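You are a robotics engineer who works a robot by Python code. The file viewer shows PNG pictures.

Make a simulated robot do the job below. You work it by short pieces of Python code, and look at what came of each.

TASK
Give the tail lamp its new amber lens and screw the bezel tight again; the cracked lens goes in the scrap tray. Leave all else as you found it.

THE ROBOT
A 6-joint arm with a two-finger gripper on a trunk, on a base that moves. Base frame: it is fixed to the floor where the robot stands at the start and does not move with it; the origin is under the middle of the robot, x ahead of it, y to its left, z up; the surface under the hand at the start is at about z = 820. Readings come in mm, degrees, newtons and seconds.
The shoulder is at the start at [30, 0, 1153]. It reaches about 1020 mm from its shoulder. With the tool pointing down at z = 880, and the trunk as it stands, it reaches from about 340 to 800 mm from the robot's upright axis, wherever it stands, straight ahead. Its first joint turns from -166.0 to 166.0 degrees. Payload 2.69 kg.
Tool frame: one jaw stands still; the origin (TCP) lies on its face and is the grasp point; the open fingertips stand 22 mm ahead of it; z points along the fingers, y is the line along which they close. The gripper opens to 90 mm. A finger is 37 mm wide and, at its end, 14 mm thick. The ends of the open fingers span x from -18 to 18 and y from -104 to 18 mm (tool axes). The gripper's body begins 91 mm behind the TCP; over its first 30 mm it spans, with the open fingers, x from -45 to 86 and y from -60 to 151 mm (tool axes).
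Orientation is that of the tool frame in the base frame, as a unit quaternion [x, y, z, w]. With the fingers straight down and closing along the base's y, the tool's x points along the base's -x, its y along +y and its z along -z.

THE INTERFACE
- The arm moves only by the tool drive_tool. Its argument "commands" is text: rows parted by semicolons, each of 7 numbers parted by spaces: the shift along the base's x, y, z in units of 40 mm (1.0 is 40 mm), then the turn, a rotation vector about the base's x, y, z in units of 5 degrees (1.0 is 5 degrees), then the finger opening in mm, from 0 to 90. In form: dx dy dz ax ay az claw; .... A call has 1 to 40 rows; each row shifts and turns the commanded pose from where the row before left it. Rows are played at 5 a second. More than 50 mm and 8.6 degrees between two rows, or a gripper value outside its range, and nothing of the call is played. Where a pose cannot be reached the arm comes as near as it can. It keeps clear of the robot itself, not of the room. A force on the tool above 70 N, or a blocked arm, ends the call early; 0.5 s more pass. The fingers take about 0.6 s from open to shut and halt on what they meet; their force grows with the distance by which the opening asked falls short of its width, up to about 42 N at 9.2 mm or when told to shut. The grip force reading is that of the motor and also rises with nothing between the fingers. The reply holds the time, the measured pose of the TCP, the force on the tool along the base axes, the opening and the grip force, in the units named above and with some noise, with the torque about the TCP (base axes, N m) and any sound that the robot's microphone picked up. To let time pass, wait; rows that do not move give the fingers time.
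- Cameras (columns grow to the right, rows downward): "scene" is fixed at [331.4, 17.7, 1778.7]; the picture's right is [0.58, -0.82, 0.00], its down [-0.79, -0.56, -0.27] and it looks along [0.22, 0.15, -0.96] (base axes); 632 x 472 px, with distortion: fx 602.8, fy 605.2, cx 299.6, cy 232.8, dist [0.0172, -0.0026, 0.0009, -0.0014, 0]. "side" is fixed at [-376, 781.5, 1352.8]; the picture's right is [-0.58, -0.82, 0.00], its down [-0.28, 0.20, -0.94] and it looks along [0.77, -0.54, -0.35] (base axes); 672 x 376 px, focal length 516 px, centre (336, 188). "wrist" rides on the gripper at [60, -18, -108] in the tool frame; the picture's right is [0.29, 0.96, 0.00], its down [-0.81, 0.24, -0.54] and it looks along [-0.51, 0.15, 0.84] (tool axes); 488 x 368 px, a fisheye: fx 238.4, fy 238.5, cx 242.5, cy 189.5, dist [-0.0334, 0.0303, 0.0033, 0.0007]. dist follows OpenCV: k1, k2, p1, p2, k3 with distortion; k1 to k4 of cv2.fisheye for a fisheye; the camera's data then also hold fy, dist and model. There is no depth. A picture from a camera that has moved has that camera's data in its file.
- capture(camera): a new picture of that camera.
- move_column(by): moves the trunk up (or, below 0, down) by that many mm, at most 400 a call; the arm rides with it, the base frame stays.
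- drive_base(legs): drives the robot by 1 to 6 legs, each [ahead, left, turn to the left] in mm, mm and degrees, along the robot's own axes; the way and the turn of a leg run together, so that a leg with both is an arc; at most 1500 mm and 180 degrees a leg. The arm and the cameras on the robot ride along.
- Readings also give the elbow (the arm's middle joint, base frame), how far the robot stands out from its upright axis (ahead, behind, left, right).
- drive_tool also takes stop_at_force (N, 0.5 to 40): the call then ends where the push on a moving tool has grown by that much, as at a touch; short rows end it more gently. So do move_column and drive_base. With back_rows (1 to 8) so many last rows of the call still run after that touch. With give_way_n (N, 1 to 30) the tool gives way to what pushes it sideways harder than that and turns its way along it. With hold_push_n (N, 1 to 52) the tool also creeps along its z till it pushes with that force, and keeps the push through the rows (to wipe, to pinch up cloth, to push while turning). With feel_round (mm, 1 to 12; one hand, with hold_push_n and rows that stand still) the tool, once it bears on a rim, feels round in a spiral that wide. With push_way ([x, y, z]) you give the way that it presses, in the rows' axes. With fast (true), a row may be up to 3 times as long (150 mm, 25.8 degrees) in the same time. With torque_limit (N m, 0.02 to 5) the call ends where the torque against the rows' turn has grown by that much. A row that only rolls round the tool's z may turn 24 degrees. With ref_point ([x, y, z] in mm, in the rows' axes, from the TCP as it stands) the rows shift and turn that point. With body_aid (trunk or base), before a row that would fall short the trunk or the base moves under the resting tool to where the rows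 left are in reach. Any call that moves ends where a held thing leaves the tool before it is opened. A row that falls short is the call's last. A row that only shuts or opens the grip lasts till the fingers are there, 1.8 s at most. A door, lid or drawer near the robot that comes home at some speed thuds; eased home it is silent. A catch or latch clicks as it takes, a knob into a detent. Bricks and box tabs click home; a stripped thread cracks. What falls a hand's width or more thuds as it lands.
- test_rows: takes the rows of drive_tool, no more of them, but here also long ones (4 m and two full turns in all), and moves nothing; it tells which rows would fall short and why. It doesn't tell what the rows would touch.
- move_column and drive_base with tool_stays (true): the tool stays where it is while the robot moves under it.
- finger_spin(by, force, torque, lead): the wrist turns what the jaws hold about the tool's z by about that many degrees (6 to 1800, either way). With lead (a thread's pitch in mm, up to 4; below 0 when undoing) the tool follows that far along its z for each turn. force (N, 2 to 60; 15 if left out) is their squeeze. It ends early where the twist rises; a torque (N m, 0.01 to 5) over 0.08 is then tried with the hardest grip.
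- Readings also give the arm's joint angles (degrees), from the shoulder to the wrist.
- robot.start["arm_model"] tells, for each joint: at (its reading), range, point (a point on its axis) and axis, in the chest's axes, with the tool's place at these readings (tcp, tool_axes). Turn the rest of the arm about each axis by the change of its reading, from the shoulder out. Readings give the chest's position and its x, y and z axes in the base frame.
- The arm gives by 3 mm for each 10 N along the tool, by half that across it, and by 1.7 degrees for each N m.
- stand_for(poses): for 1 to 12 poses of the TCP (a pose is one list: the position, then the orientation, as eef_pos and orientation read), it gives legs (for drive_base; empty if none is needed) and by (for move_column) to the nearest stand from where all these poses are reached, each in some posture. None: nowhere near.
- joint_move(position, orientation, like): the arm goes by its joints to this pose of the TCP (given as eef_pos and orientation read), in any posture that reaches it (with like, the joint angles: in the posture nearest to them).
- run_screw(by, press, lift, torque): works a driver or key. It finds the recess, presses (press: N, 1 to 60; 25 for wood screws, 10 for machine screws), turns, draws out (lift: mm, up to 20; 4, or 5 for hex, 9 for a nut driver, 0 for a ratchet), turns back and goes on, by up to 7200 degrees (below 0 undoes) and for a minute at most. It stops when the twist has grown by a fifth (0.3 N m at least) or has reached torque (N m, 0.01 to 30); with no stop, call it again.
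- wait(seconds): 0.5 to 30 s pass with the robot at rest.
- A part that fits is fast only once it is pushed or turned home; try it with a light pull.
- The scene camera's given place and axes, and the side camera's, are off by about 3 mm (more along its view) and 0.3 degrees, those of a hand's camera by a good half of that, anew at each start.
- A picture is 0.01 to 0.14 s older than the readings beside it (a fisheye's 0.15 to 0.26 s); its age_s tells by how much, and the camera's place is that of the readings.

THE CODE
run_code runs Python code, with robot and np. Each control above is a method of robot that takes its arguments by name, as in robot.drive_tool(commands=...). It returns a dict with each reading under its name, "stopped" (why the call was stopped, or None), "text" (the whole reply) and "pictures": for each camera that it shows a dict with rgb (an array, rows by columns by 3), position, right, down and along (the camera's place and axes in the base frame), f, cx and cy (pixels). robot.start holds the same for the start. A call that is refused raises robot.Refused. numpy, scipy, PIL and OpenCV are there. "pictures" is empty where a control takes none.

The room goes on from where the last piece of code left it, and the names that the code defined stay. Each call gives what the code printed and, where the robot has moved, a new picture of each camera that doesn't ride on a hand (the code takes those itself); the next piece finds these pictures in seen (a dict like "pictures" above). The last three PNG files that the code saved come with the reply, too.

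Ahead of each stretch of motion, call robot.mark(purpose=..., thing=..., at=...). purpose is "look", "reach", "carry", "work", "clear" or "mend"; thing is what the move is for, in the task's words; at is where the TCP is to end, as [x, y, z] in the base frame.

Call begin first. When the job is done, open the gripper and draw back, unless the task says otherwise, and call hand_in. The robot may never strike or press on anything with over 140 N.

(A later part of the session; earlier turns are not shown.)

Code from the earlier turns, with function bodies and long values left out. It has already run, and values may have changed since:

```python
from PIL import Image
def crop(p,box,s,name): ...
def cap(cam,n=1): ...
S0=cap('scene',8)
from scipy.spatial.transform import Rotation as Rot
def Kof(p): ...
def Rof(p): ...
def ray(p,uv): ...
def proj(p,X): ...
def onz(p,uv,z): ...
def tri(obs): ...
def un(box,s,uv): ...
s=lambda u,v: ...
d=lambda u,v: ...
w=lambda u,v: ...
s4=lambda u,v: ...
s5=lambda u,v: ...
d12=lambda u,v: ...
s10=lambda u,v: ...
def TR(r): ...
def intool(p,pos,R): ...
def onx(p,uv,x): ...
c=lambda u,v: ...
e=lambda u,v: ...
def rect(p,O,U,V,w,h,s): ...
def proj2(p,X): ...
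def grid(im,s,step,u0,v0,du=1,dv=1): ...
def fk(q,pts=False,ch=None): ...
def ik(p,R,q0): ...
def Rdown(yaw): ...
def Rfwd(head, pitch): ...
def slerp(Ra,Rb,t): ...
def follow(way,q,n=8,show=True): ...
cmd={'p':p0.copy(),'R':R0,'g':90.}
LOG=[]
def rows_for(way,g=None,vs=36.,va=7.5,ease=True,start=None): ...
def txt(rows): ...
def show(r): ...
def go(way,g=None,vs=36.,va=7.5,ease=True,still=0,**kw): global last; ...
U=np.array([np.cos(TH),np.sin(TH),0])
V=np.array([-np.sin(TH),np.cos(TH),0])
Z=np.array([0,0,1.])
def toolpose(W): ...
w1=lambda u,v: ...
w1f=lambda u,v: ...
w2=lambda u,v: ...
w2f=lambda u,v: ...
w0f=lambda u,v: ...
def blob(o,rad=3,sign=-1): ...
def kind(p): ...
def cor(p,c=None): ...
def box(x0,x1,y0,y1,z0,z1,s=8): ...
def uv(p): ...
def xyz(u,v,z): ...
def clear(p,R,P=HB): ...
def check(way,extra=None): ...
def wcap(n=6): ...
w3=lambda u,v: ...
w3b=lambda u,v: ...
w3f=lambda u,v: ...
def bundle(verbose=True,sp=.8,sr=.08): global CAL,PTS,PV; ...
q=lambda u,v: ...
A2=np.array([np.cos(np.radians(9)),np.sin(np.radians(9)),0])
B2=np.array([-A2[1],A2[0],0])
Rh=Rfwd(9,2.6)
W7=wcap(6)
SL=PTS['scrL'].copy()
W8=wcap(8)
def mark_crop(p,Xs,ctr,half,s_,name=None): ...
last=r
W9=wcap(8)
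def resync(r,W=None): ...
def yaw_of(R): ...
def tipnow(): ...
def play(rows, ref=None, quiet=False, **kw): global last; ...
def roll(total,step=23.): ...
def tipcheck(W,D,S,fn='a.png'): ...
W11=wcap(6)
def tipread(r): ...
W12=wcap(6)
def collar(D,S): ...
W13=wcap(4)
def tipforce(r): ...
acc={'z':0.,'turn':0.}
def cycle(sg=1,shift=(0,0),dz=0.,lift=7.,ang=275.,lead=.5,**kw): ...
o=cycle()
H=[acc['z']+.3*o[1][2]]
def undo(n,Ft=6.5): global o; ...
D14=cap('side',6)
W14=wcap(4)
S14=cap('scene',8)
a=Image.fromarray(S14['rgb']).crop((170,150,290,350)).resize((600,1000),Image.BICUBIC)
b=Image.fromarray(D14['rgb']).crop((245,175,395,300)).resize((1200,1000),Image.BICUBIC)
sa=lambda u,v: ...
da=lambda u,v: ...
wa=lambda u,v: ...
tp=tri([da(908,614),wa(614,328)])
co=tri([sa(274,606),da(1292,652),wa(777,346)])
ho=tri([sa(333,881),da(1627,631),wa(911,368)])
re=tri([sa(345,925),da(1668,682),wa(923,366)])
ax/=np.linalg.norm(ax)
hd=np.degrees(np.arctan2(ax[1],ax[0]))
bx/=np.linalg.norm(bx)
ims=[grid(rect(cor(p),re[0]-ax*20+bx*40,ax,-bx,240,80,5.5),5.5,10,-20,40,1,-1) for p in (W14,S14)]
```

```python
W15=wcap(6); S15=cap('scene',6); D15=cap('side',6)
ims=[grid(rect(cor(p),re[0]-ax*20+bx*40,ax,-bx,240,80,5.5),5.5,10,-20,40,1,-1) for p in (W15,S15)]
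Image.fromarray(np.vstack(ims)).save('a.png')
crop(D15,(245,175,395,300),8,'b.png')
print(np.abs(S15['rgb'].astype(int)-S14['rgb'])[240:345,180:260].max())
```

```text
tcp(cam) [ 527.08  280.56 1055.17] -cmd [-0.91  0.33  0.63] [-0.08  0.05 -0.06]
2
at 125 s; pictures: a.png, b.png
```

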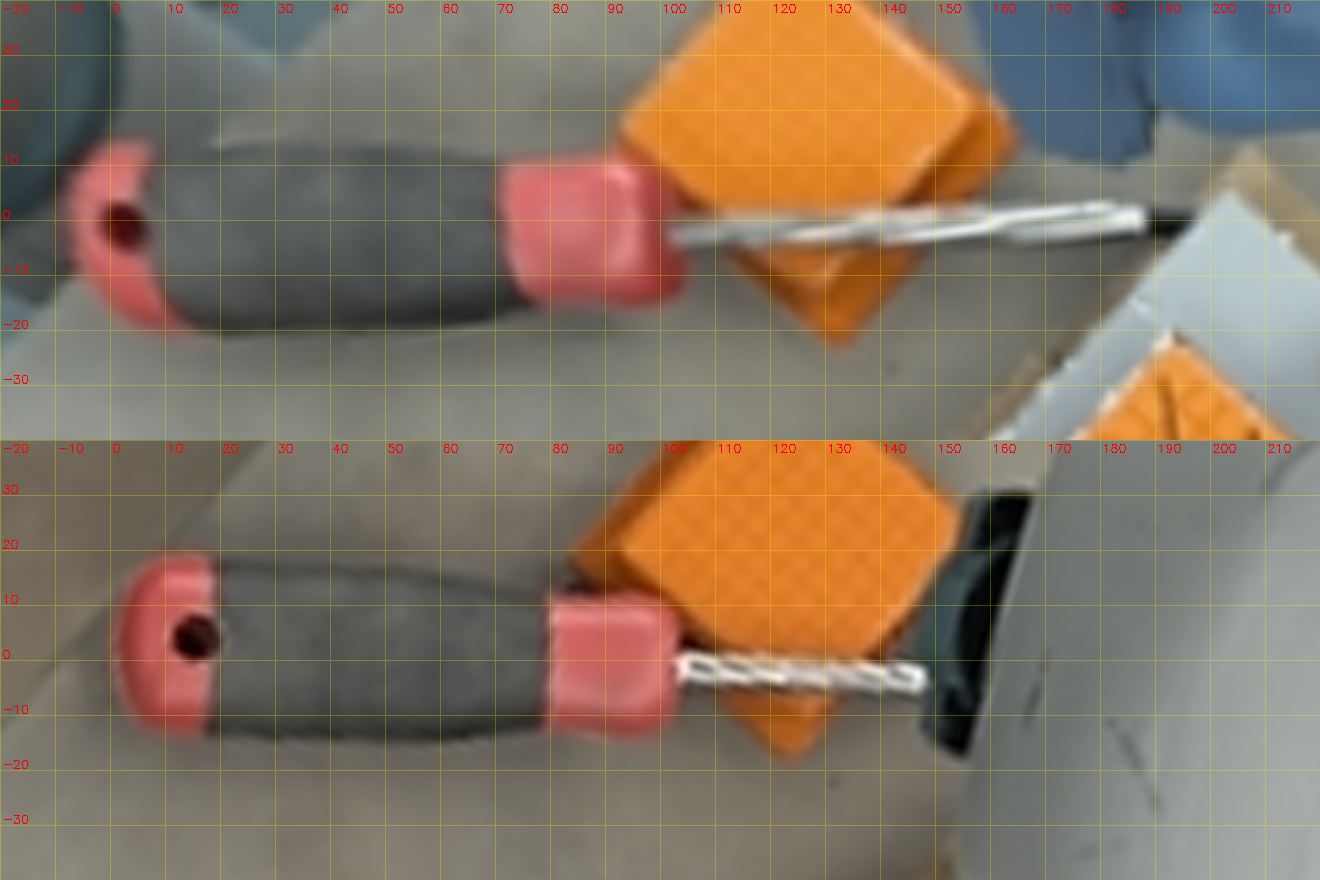

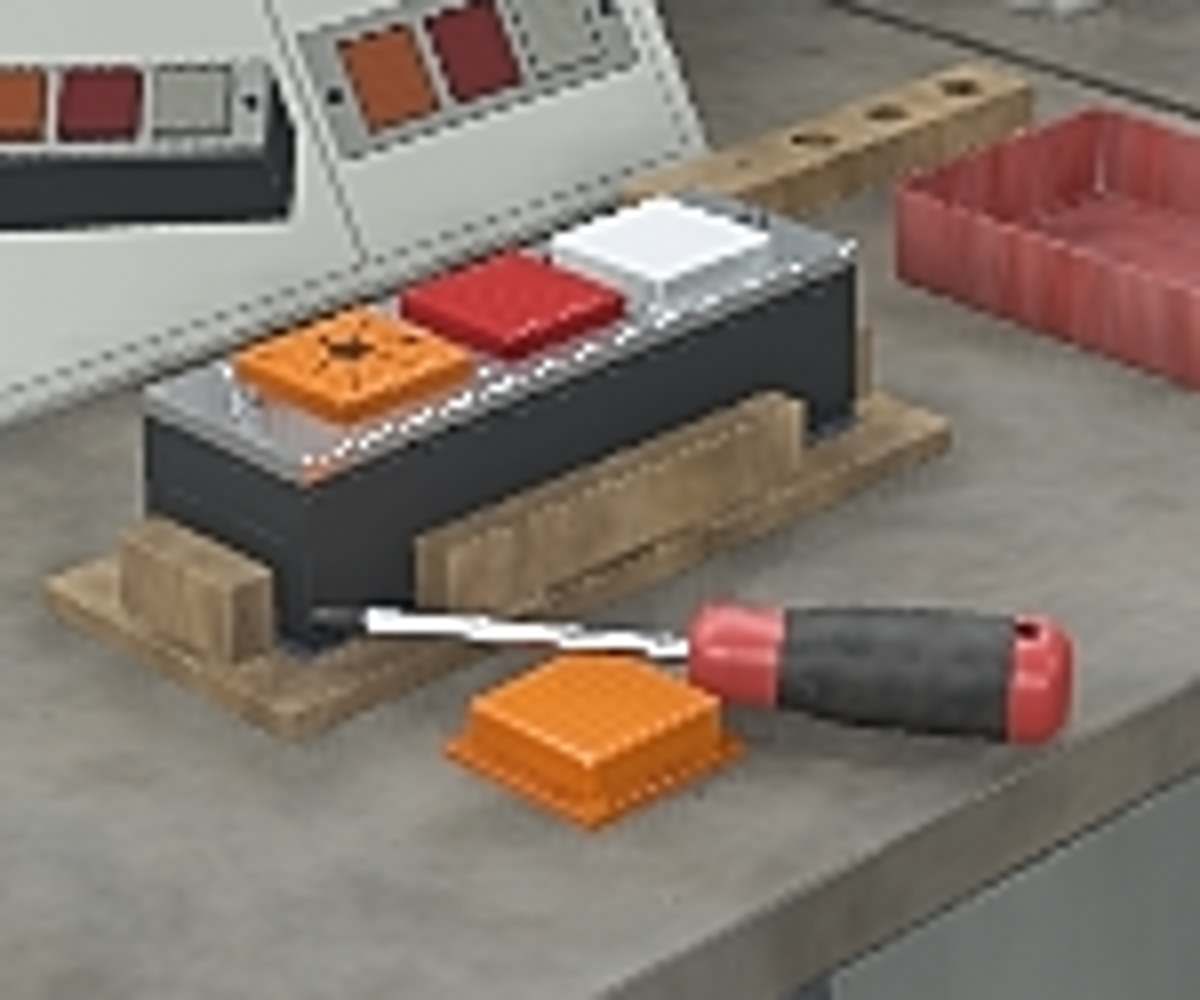

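```python
hd=49.7; A3=np.array([np.cos(np.radians(hd)),np.sin(np.radians(hd)),0]); B3=np.array([-A3[1],A3[0],0])
rear3=re[0]+2*ax+3*bx
R3=Rfwd(hd,80); p3=rear3+A3*42-B3*19; p3[2]=849
way=[(p3+Z*130+[30,20,0],slerp(cmd['R'],R3,.9)),(p3+Z*55,R3)]
cmd['g']=0
check(way+[(p3,R3)])
print(robot.test_rows(commands=txt(rows_for(way+[(p3,R3)])[0]))['text'])
robot.mark(purpose='mend',thing='dropped screwdriver',at=p3.tolist())
r=go(way,g=50,still=1)
W16=wcap(6); S16=cap('scene',4); D16=cap('side',4)
ax3=A3+Z*.06; ax3/=np.linalg.norm(ax3)
ims=[grid(rect(cor(p),rear3-ax3*20+B3*40,ax3,-B3,240,80,5.5),5.5,10,-20,40,1,-1) for p in (W16,S16)]
Image.fromarray(np.vstack(ims)).save('a.png')
crop(W16,(0,0,488,368),2.5,'b.png')
```

```text
body {'table': 109, 'lamp': 44, 'fix': 83, 'newlens': 104, 'tray': 80, 'block': 174}
fingers {'table': 3, 'lamp': 77, 'fix': 71, 'newlens': 11, 'tray': 179, 'block': 287}
[435. 188. 979.] [ -23.   22.    0.  128.    9.   22. -205.] min|q6| 22.0 q7 -205.0 -115.0
[405. 168. 904.] [ -21.   29.    0.  135.   34.    9. -241.] min|q6| 9.0 q7 -241.0 -208.0
[405. 168. 849.] [ -21.   38.    0.  133.   95.    5. -304.] min|q6| 5.0 q7 -304.0 -245.0
would fall short: row 10, 11, 12, 13 (row 10: joint 6 at its end (1 is at the shoulder); short by 7.0 mm and 4.0 degrees; another posture of the arm reaches the last pose; with body_aid the robot looks for a place from which the rows are in reach)
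t 127.8 pos [458.7 211.1 998.2] dp [53.84 43.57 94.2 ] dR [ -0.51   3.37 -31.47] F [0.0, -0.1, -0.7] T [0.0, 0.0, 0.03] g 49.6 0.1 stop None
    joint angles: [-26.2, 22.2, 0.0, 121.2, 0.8, 29.3, -172.7] | out of reach, approached as far as the arm can: row 11 (row 11: joint 6 at its end (1 is at the shoulder); short by 13.0 mm and 8.0 degrees) | joints allow a turn about the tool's z of: [340.0, 0.0]
tcp(cam) [458.09 212.33 999.04] -cmd [53.23 44.8  95.04] [ -0.51   3.42 -31.42]
at 128 s; pictures: scene, side, a.png, b.png
```

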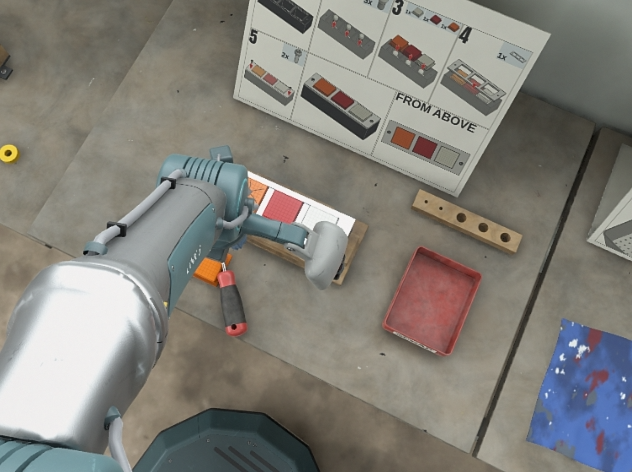

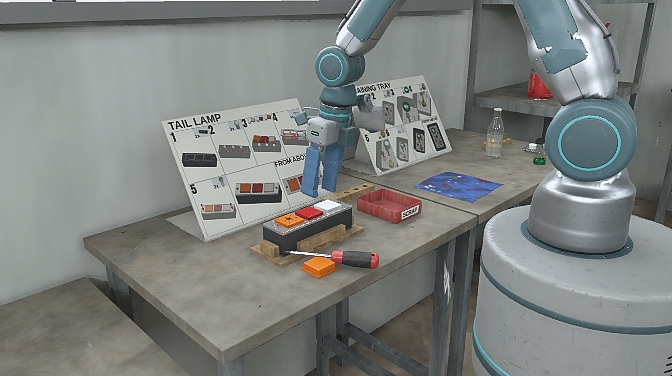

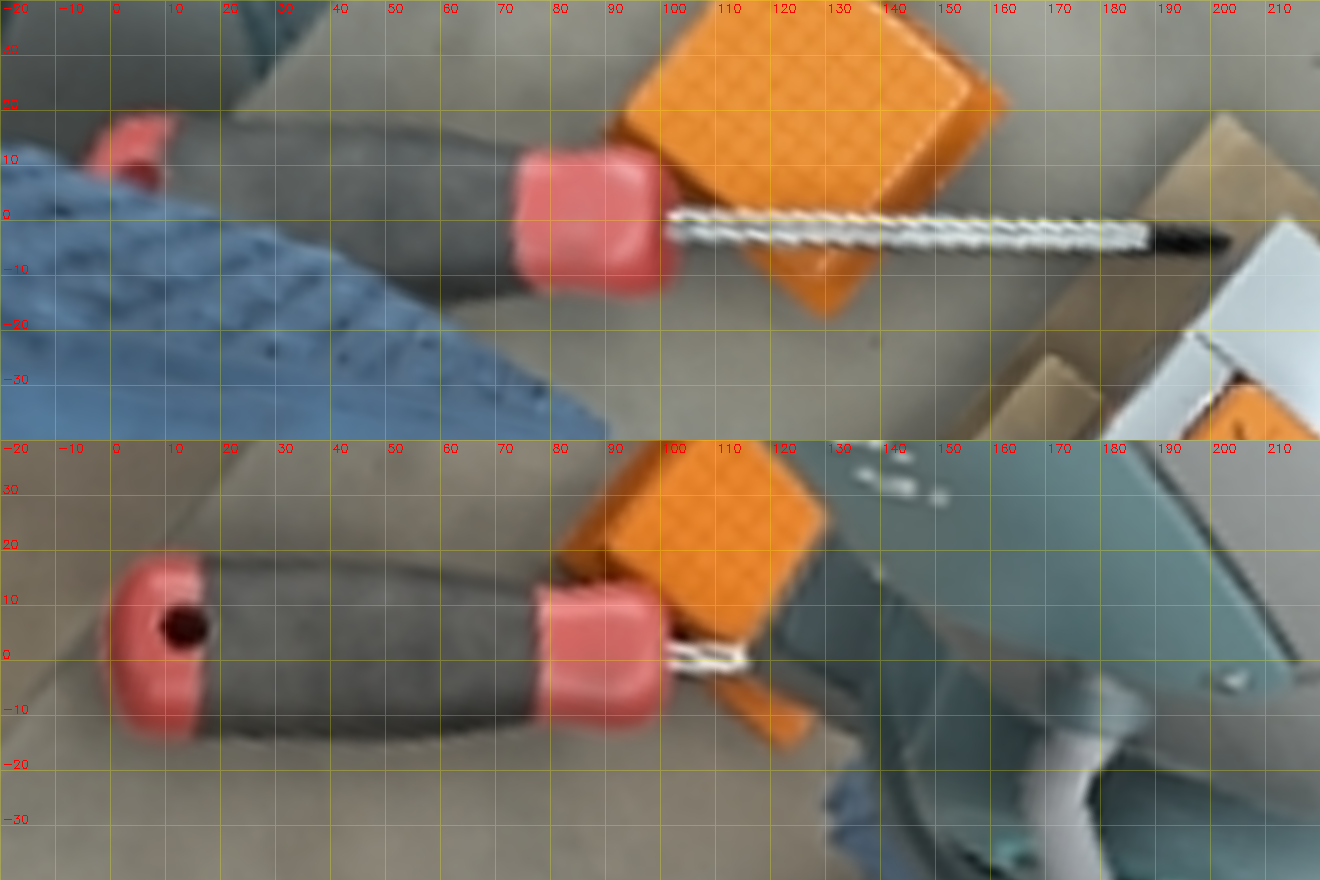

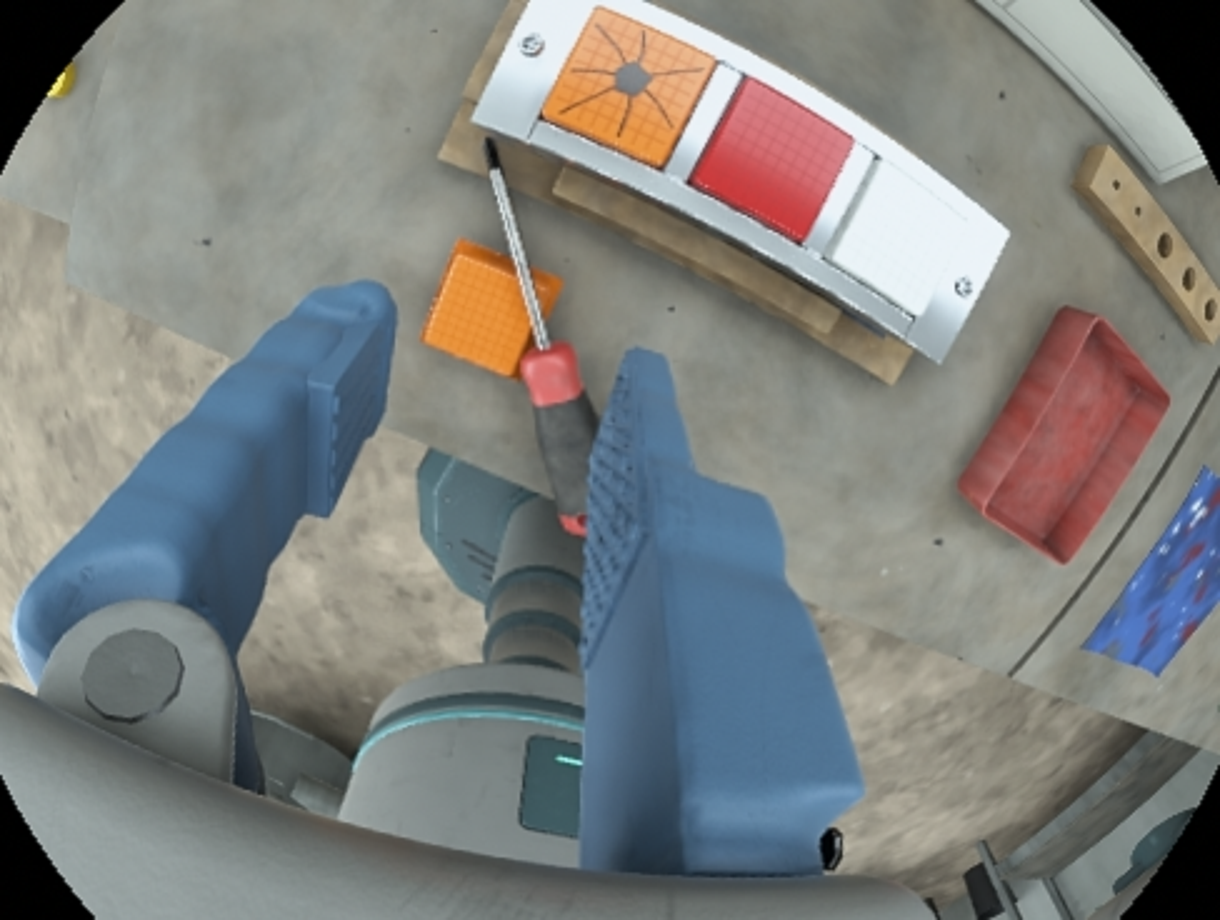

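```python
resync(last,W16)
_go=go
def go(way,g=None,vs=36.,va=7.5,ease=True,still=0,test=True,**kw):
    if test:
        rows=rows_for(way,g,vs,va,ease)[0]
        if len(rows)>3:
            t=robot.test_rows(commands=txt(rows[:40]))['text']
            if 'every row is in reach' not in t: raise RuntimeError(t)
    return _go(way,g,vs,va,ease,still,**kw)
mid=rear3+A3*44+B3*2
hd=48.1; A3=np.array([np.cos(np.radians(hd)),np.sin(np.radians(hd)),0]); B3=np.array([-A3[1],A3[0],0])
R3=Rdown(hd); p3=mid+B3*19.5; p3[2]=847
way=[([420,205,975],Rdown(110)),(p3+Z*55,R3)]
check(way+[(p3,R3)])
robot.mark(purpose='mend',thing='dropped screwdriver',at=p3.tolist())
r=go(way,g=48,va=8.4,still=1)
W17=wcap(6); S17=cap('scene',4); D17=cap('side',4)
ax3=A3+Z*.06; ax3/=np.linalg.norm(ax3); mid[2]=839
ims=[grid(rect(cor(p),mid-ax3*60+B3*40,ax3,-B3,240,80,5.5),5.5,10,-60,40,1,-1) for p in (W17,)]
Image.fromarray(np.vstack(ims)).save('a.png')
crop(W17,(0,0,488,368),2.5,'b.png')
```

```text
body {'table': 117, 'lamp': 73, 'fix': 92, 'newlens': 98, 'tray': 189, 'block': 287}
fingers {'table': 4, 'lamp': 40, 'fix': 55, 'newlens': 17, 'tray': 167, 'block': 261}
[420. 205. 975.] [-28.  25.   0. 122.   0.  33. -82.] min|q6| 30.0 q7 -160.0 -82.0
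[376. 196. 902.] [-29.  31.   0. 131.   0.  19. -19.] min|q6| 19.0 q7 -74.0 -19.0
[376. 196. 847.] [-29.  39.   0. 130.   0.  11. -19.] min|q6| 11.0 q7 -19.0 -19.0
t 131.9 pos [375.2 196.1 903.1] dp [-0.42  0.44  1.1 ] dR [0.1  0.05 0.06] F [-0.4, -0.1, -0.6] T [0.01, 0.01, 0.0] g 49.6 0.0 stop None
    joint angles: [-29.5, 29.9, 0.0, 131.4, 0.3, 18.6, -18.9] | joints allow a turn about the tool's z of: [190.0, -150.0]
tcp(cam) [374.5  195.51 903.35] -cmd [-1.12 -0.15  1.35] [0.1  0.11 0.07]
at 132 s; pictures: scene, side, a.png, b.png
```

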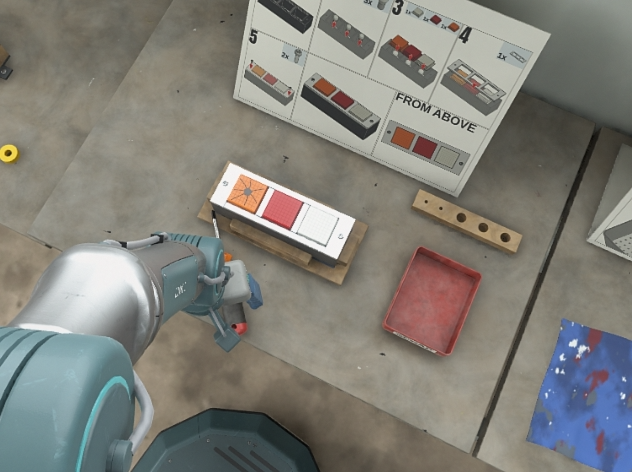

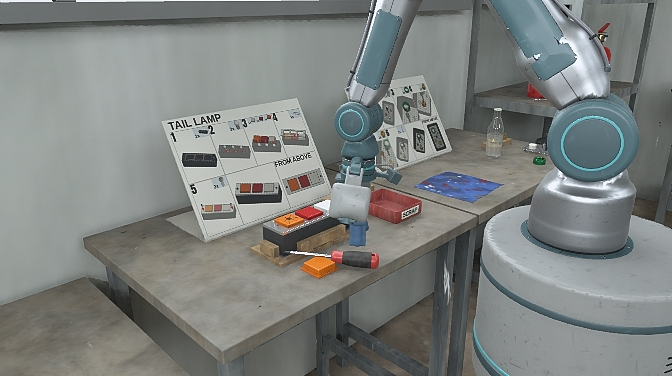

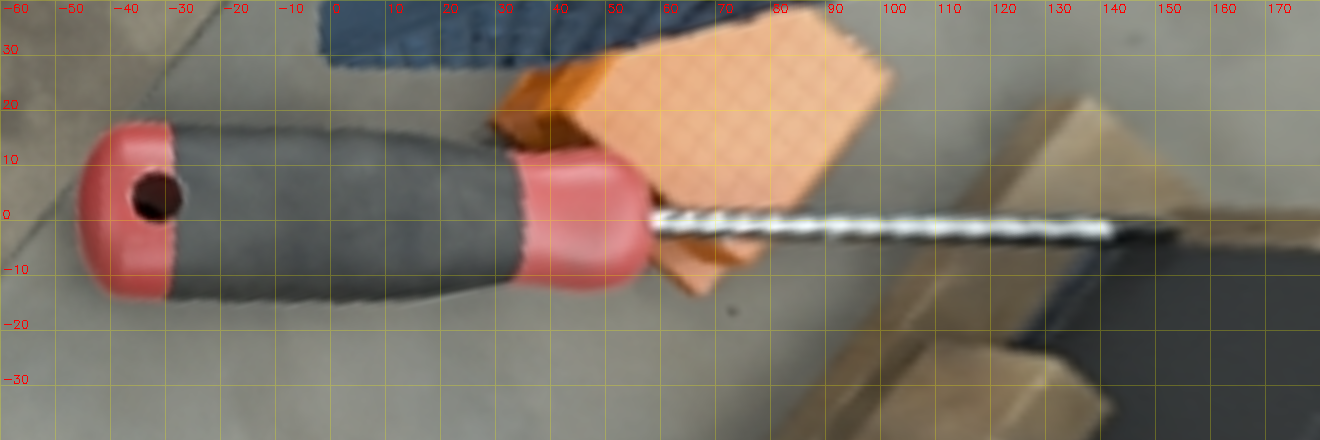

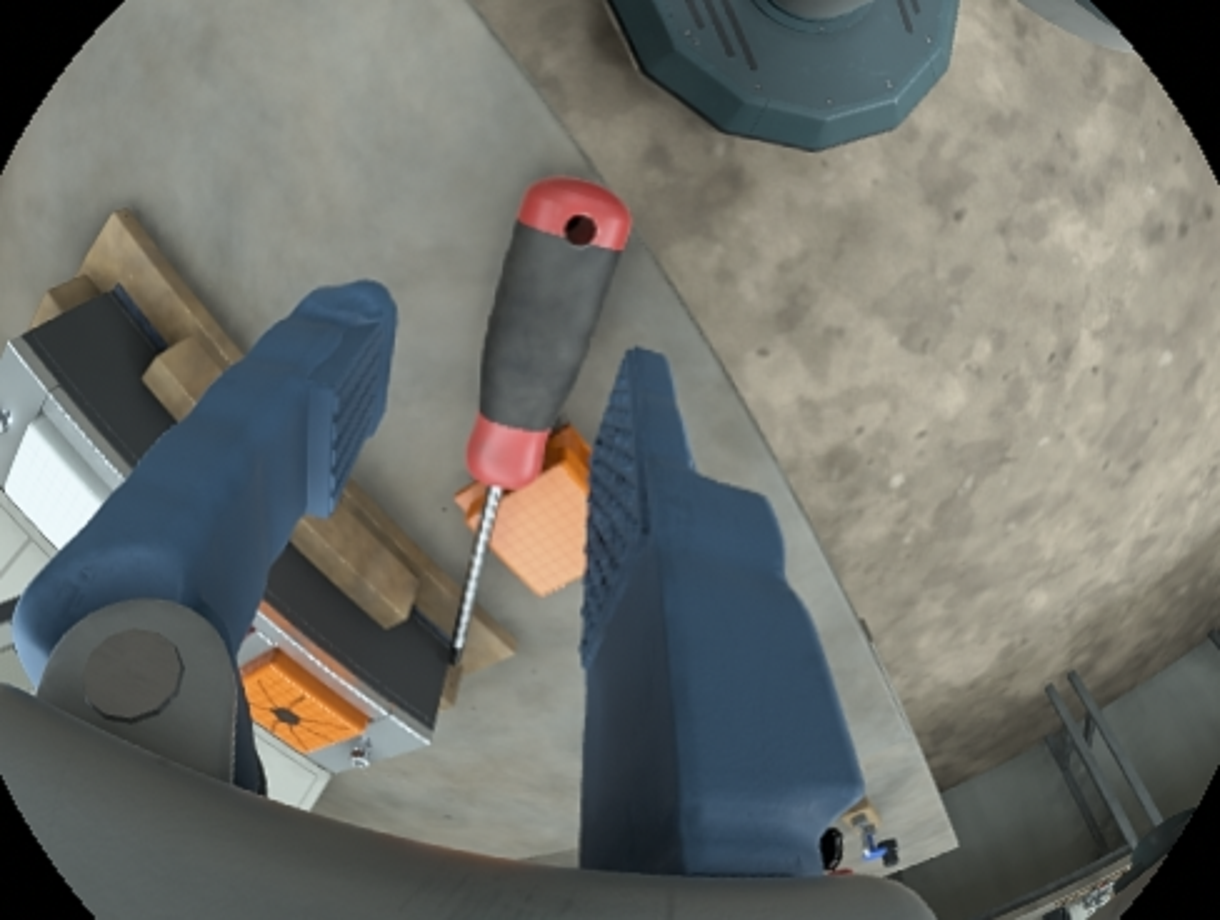

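```python
R3=Rdown(hd-.9)
r=go([(p3+Z*8,R3),(p3-B3*1.5-Z*.5,R3)],vs=16)
r=go([(cmd['p'],R3)],g=23,still=1)
# driver in tool axes
mid_t=R3.inv().apply(mid+B3*1.5-cmd['p']); ax_t=R3.inv().apply(Rot.from_euler('z',-.9,degrees=True).apply(ax3))
R4=Rot.from_rotvec(B2*np.radians(5.6))*Rdown(9); print(R4.apply(ax_t))
mid4=xyz(454,331,835.6); p4=mid4-R4.apply(mid_t)
held=np.array([mid_t+ax_t*t for t in np.linspace(60,160,20)])
way=[(cmd['p']+Z*32-U*6,R3),(cmd['p']+Z*36+V*110-U*5,Rdown(42)),(p4+Z*22,R4),(p4+Z*3,R4)]
check(way,held)
if r['gripper_width']>28:
    robot.mark(purpose='mend',thing='dropped screwdriver',at=p4.tolist())
    r=go(way,vs=26,va=6)
    r=go([(p4-Z*3,R4)],vs=1.5,ease=False,stop_at_force=2.5)
W18=wcap(3); crop(W18,(0,0,488,368),2.5,'a.png')
```

```text
t 133.3 pos [376.4 193.1 847.5] dp [-0.34 -1.56  1.  ] dR [-0.18  0.42  0.09] F [0.4, 0.2, 0.1] T [0.04, -0.02, 0.0] g 49.6 0.1 stop None
    joint angles: [-29.3, 38.5, 0.0, 130.2, 0.3, 11.5, -18.2] | joints allow a turn about the tool's z of: [190.0, -150.0]
t 134.3 pos [376.7 193.4 847.9] dp [-0.04 -1.26  1.4 ] dR [ 0.07  0.41 -0.17] F [0.5, -0.4, 0.6] T [0.04, -0.07, -0.02] g 31.9 38.7 stop None
    mean force: [0.0, 0.13, 0.7] | joint angles: [-29.3, 38.4, 0.0, 130.2, 0.3, 11.6, -18.1] | joints allow a turn about the tool's z of: [190.0, -150.0]
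[ 0.99  0.16 -0.04]
body {'table': 111, 'lamp': 72, 'fix': 90, 'newlens': 98, 'tray': 188, 'block': 287}
fingers {'table': 1, 'lamp': 74, 'fix': 54, 'newlens': 17, 'tray': 165, 'block': 266}
held {'table': 12, 'lamp': 0, 'fix': -8, 'newlens': 3, 'tray': 257, 'block': 313}
[371. 194. 878.] [-29.  34.   0. 131.   0.  15. -18.] min|q6| 12.0 q7 -18.0 -18.0
[353. 302. 882.] [-43.  36.   0. 123.   0.  21.   1.] min|q6| 15.0 q7 -15.0 1.0
[390. 419. 865.] [-48.  49.   0.  98.   6.  38.  34.] min|q6| 23.0 q7 5.0 34.0
[390. 419. 846.] [-48.  51.   0.  97.   6.  37.  34.] min|q6| 37.0 q7 34.0 34.0
t 137.3 pos [387.3 420.2 847.4] dp [-2.33  1.07  1.31] dR [-0.02  0.15  0.18] F [0.5, 0.6, -1.2] T [0.04, 0.04, -0.01] g 31.9 38.2 stop None
    joint angles: [-48.0, 49.9, 0.0, 98.5, 6.1, 35.9, 33.8] | joints allow a turn about the tool's z of: [140.0, -200.0]
t 138.4 pos [389.1 419.8 847.2] dp [-0.53  0.67  7.11] dR [-0.01  0.03  0.18] F [-0.7, 0.4, -0.9] T [0.01, 0.09, 0.04] g 31.9 38.3 stop stopped in row 3: the force on the tool changed by as much as was asked; the commanded pose now lies on the row's line, as far along as the tool got
    joint angles: [-48.0, 50.0, 0.0, 98.4, 6.0, 35.9, 33.8] | joints allow a turn about the tool's z of: [140.0, -200.0] | stopped in row 3: the force on the tool changed by as much as was asked; the commanded pose now lies on the row's line, as far along as the tool got
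tcp(cam) [388.98 418.67 847.69] -cmd [-0.12 -1.13  0.49] [ 0.01 -0.07 -0.07]
at 138 s; pictures: scene, side, a.png
```

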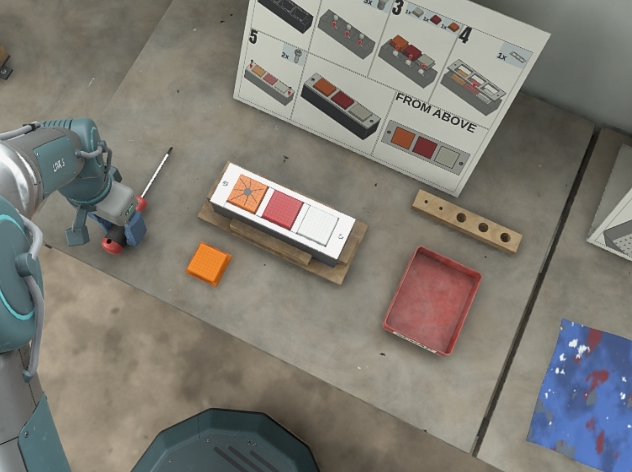

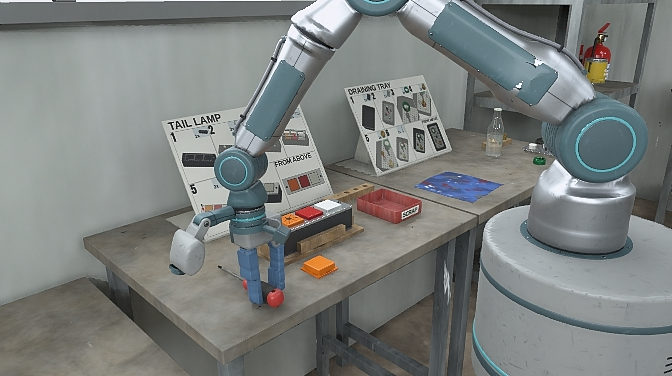

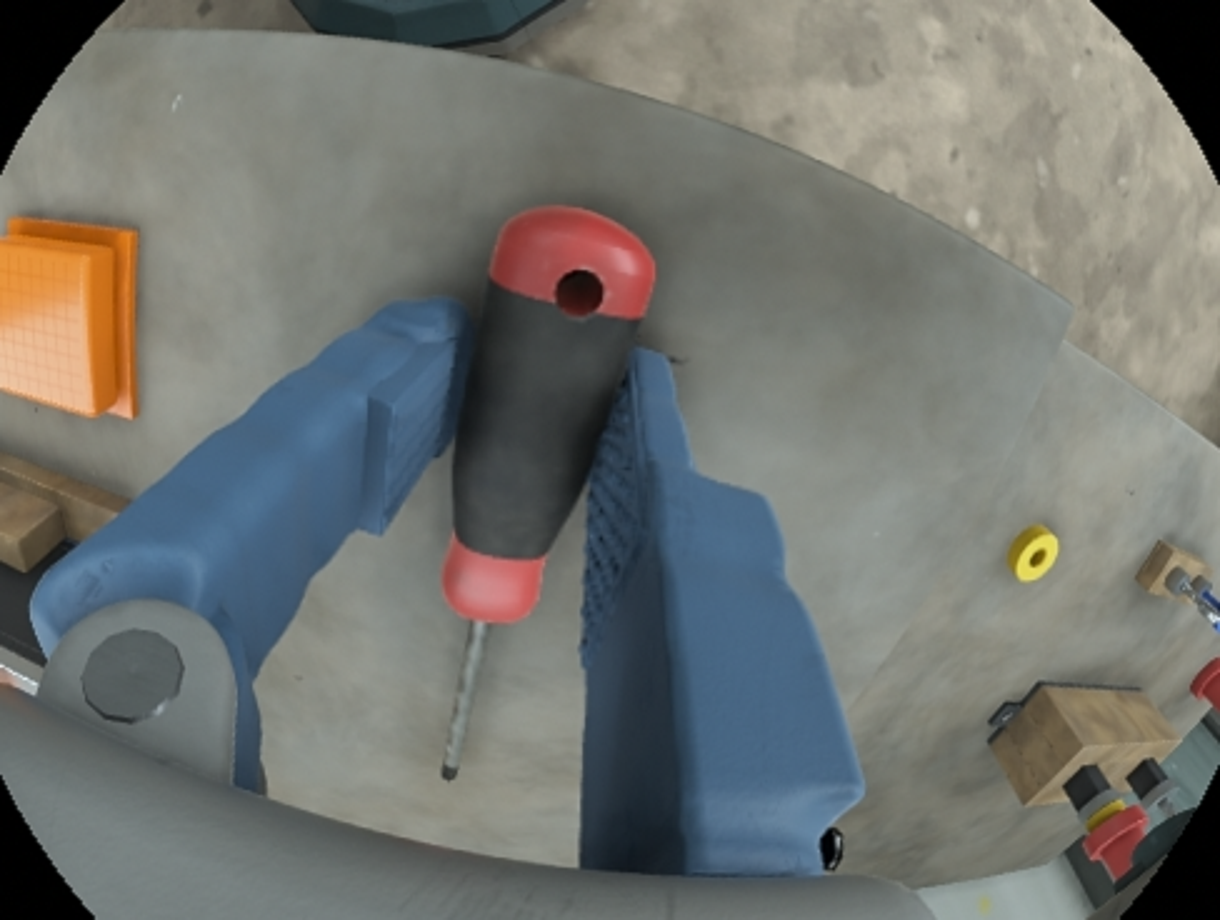

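```python
resync(last,W18)
rear5=xyz(409,331,837)
ph=rear5+A2*46-B2*20; ph[2]=843
way=[(cmd['p']+B2*3+Z*6,R4),(cmd['p']+B2*3+Z*50,R4),([375,405,915],Rdown(120)),(ph-A2*55+Z*35,Rfwd(9,22)),(ph-A2*45+Z*6,Rh)]
check(way+[(ph,Rh)])
print(len(rows_for(way,va=8.4)[0]))
robot.mark(purpose='mend',thing='screwdriver, gripped anew from behind',at=ph.tolist())
r=go([(cmd['p'],cmd['R'])],g=48)
r=go(way,va=8.4,still=1)
W19=wcap(4); S19=cap('scene',4)
At2=A2-Z*.045; At2/=np.linalg.norm(At2)
ims=[grid(rect(cor(p),rear5-At2*20+B2*40,At2,-B2,240,80,5.5),5.5,10,-20,40,1,-1) for p in (W19,S19)]
Image.fromarray(np.vstack(ims)).save('a.png')
crop(W19,(0,0,488,368),2.5,'b.png')
```

```text
body {'table': 24, 'lamp': 82, 'fix': 91, 'newlens': 73, 'tray': 272, 'block': 388}
fingers {'table': 3, 'lamp': 79, 'fix': 57, 'newlens': 83, 'tray': 374, 'block': 402}
[389. 422. 853.] [-48.  50.   0.  97.   6.  37.  34.] min|q6| 37.0 q7 34.0 34.0
[389. 422. 897.] [-48.  45.   0.  98.   5.  41.  35.] min|q6| 38.0 q7 34.0 35.0
[375. 405. 915.] [-49.  40.   0. 106.   0.  34. -71.] min|q6| 34.0 q7 -71.0 22.0
[342. 374. 878.] [ -74.   57.    0.  131. -117.   71.    7.] min|q6| 29.0 q7 -59.0 7.0
[351. 376. 849.] [ -75.   73.    0.  120. -114.   93.   13.] min|q6| 74.0 q7 8.0 13.0
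[396. 383. 843.] [ -69.   74.    0.  117. -120.   93.    9.] min|q6| 93.0 q7 9.0 12.0
30
t 139.1 pos [388.4 419.6 845.7] dp [-0.64  0.37 -1.75] dR [-0.02  0.15  0.03] F [-0.2, -0.5, 0.9] T [0.0, -0.02, -0.02] g 47.6 0.1 stop None
    mean force: [0.02, -0.23, -0.14] | joint angles: [-47.9, 50.1, 0.0, 98.2, 6.0, 36.1, 33.7] | joints allow a turn about the tool's z of: [140.0, -200.0]
t 145.5 pos [351.4 375.7 845.4] dp [-0.1   0.12 -3.6 ] dR [-0.02 -0.24  0.01] F [-0.8, 0.1, 0.2] T [-0.02, 0.01, 0.0] g 47.6 0.2 stop None
    joint angles: [-75.8, 73.4, 0.0, 120.7, -112.9, 93.2, 13.1] | joints allow a turn about the tool's z of: [160.0, -180.0]
tcp(cam) [350.18 376.85 847.08] -cmd [-1.32  1.27 -1.92] [-0.04 -0.17 -0.15]
at 146 s; pictures: scene, side, a.png, b.png
```

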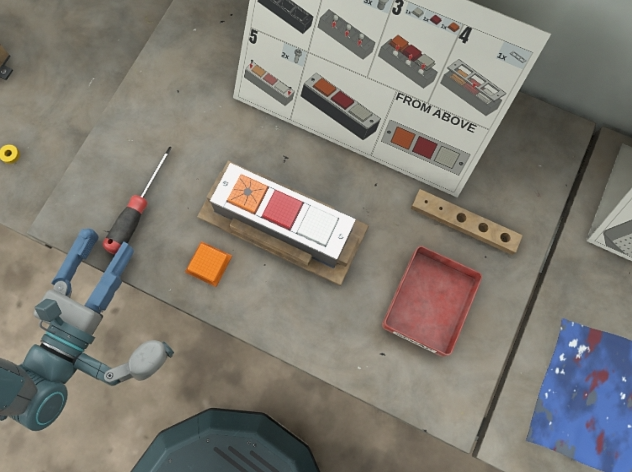

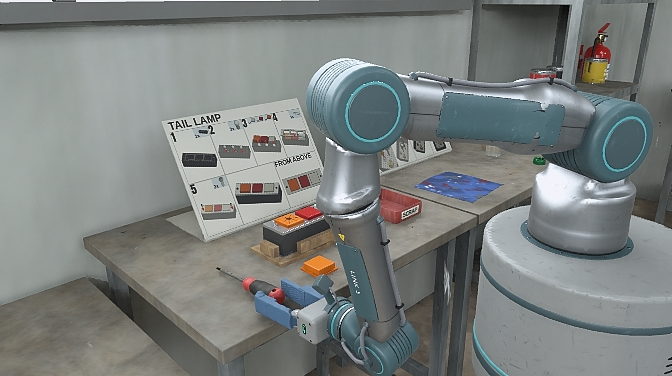

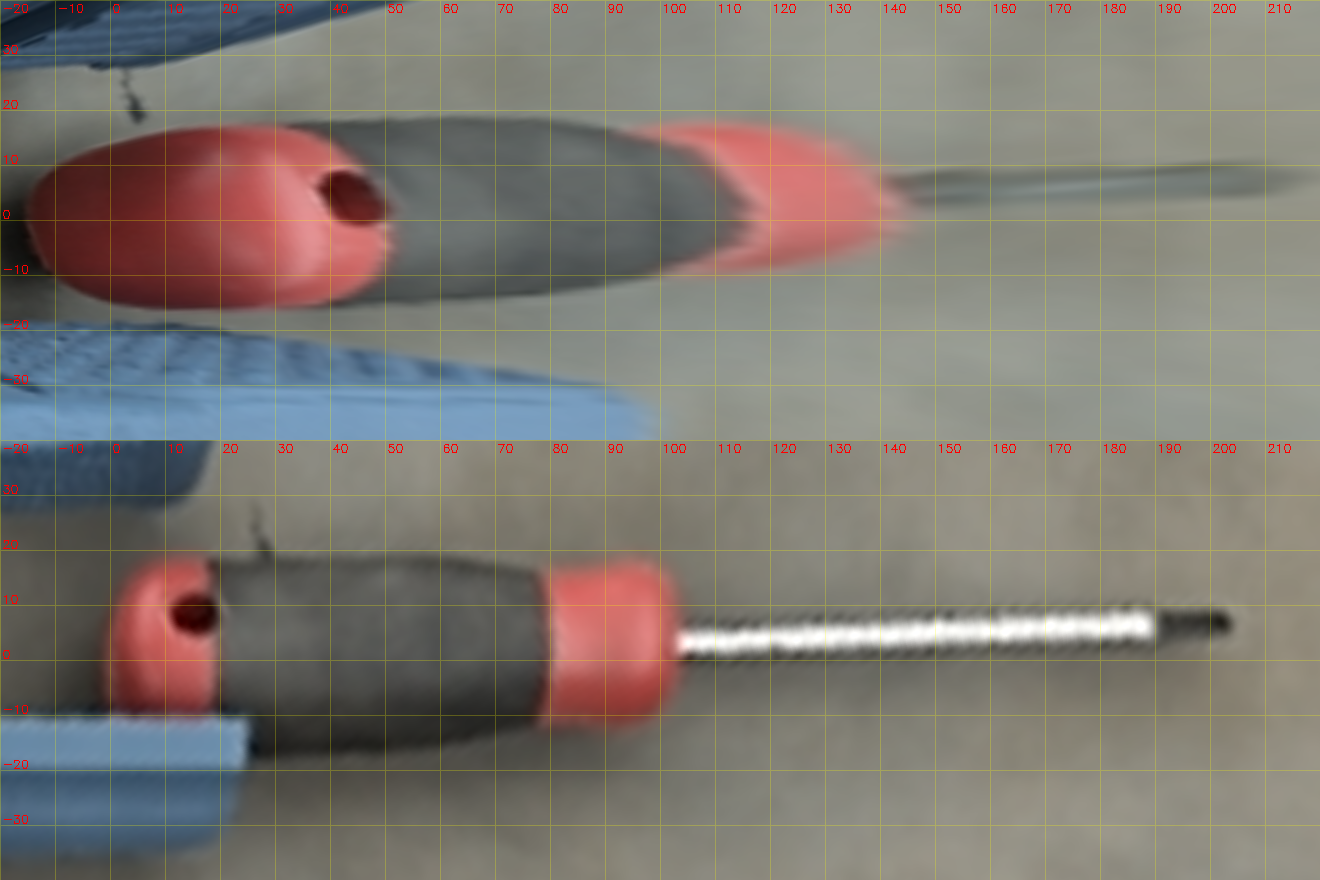

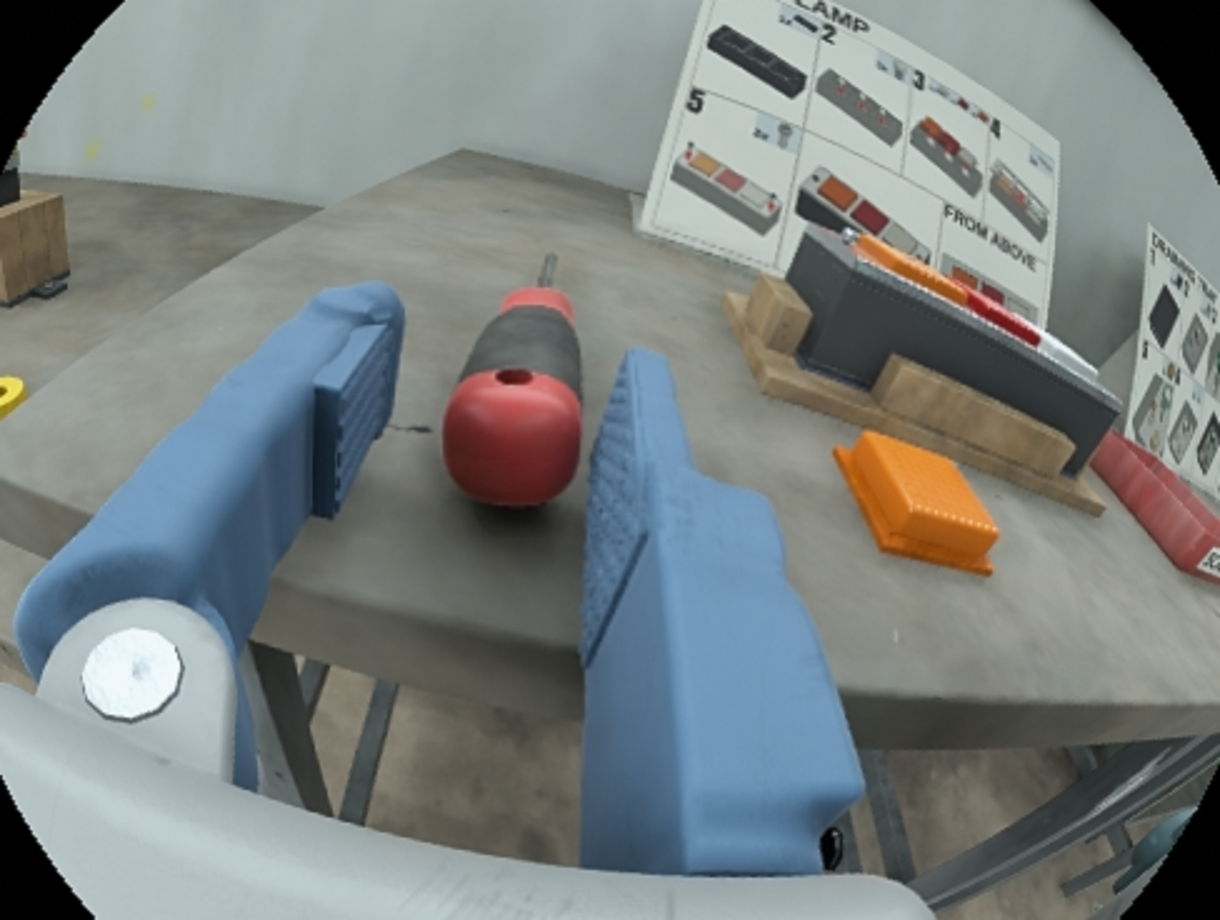

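```python
cmd['p']=cmd['p']+[-.6,.5,-2.2]
Rh=Rfwd(11,3.1)
ph=rear5+A2*46-B2*15.4; ph[2]=839
r=go([(ph-B2*2.5+Z*3,Rh)],vs=16)
r=go([(ph,Rh)],vs=2,ease=False,stop_at_force=4,still=2)
r=go([(cmd['p'],cmd['R'])],g=0,still=1)
W20=wcap(6); S20=cap('scene',4)
WT=intool(cor(W20),W20['tcp'],W20['R']); ST=intool(cor(S20),cmd['p'],cmd['R'])
ims=[grid(rect(p,[-4,-50,-60],[0,0,1],[0,1,0],240,60,5.5),5.5,10,-60,-50) for p in (WT,ST)]
Image.fromarray(np.vstack(ims)).save('a.png')
crop(W20,(130,80,290,270),6,'b.png')
def lampview(p,z,s_=5,O=None):
    O=xyz(577,105,z) if O is None else O
    return grid(rect(cor(p),O+U*45+V*125,-V,-U,250,90,s_),s_,10,230,622,-1,-1)
Image.fromarray(np.vstack([lampview(S0,890),lampview(S20,890)])).save('c.png')
```

```text
t 146.7 pos [396.9 384.4 841.4] dp [ 1.28 -0.3  -0.6 ] dR [-0.12  0.06 -0.2 ] F [-1.5, 0.1, 0.1] T [0.01, 0.0, -0.03] g 47.6 0.0 stop None
    joint angles: [-68.7, 73.5, 0.0, 118.3, -122.1, 93.3, 10.0] | joints allow a turn about the tool's z of: [160.0, -180.0]
t 147.7 pos [396.3 385.5 838.7] dp [ 1.07 -1.67 -0.3 ] dR [-0.03 -0.01 -0.13] F [0.4, 0.0, -0.3] T [0.04, 0.03, 0.02] g 47.6 0.1 stop None
    mean force: [0.14, -0.6, 0.46] | joint angles: [-68.9, 73.8, 0.0, 117.9, -121.8, 93.1, 9.9] | joints allow a turn about the tool's z of: [160.0, -180.0]
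t 148.7 pos [395.6 387.2 838.6] dp [ 0.37  0.03 -0.4 ] dR [-0.05  0.15 -0.45] F [-1.3, 1.1, 2.1] T [0.04, -0.03, 0.07] g 31.7 41.1 stop None
    mean force: [-0.02, 0.38, 1.59] | joint angles: [-68.9, 73.8, 0.0, 117.8, -122.0, 93.1, 9.9] | joints allow a turn about the tool's z of: [160.0, -180.0]
tcp(cam) [395.17 387.13 839.08] -cmd [-0.05 -0.04  0.08] [ 0.06  0.04 -0.13]
at 149 s; pictures: scene, side, a.png, b.png, c.png
```

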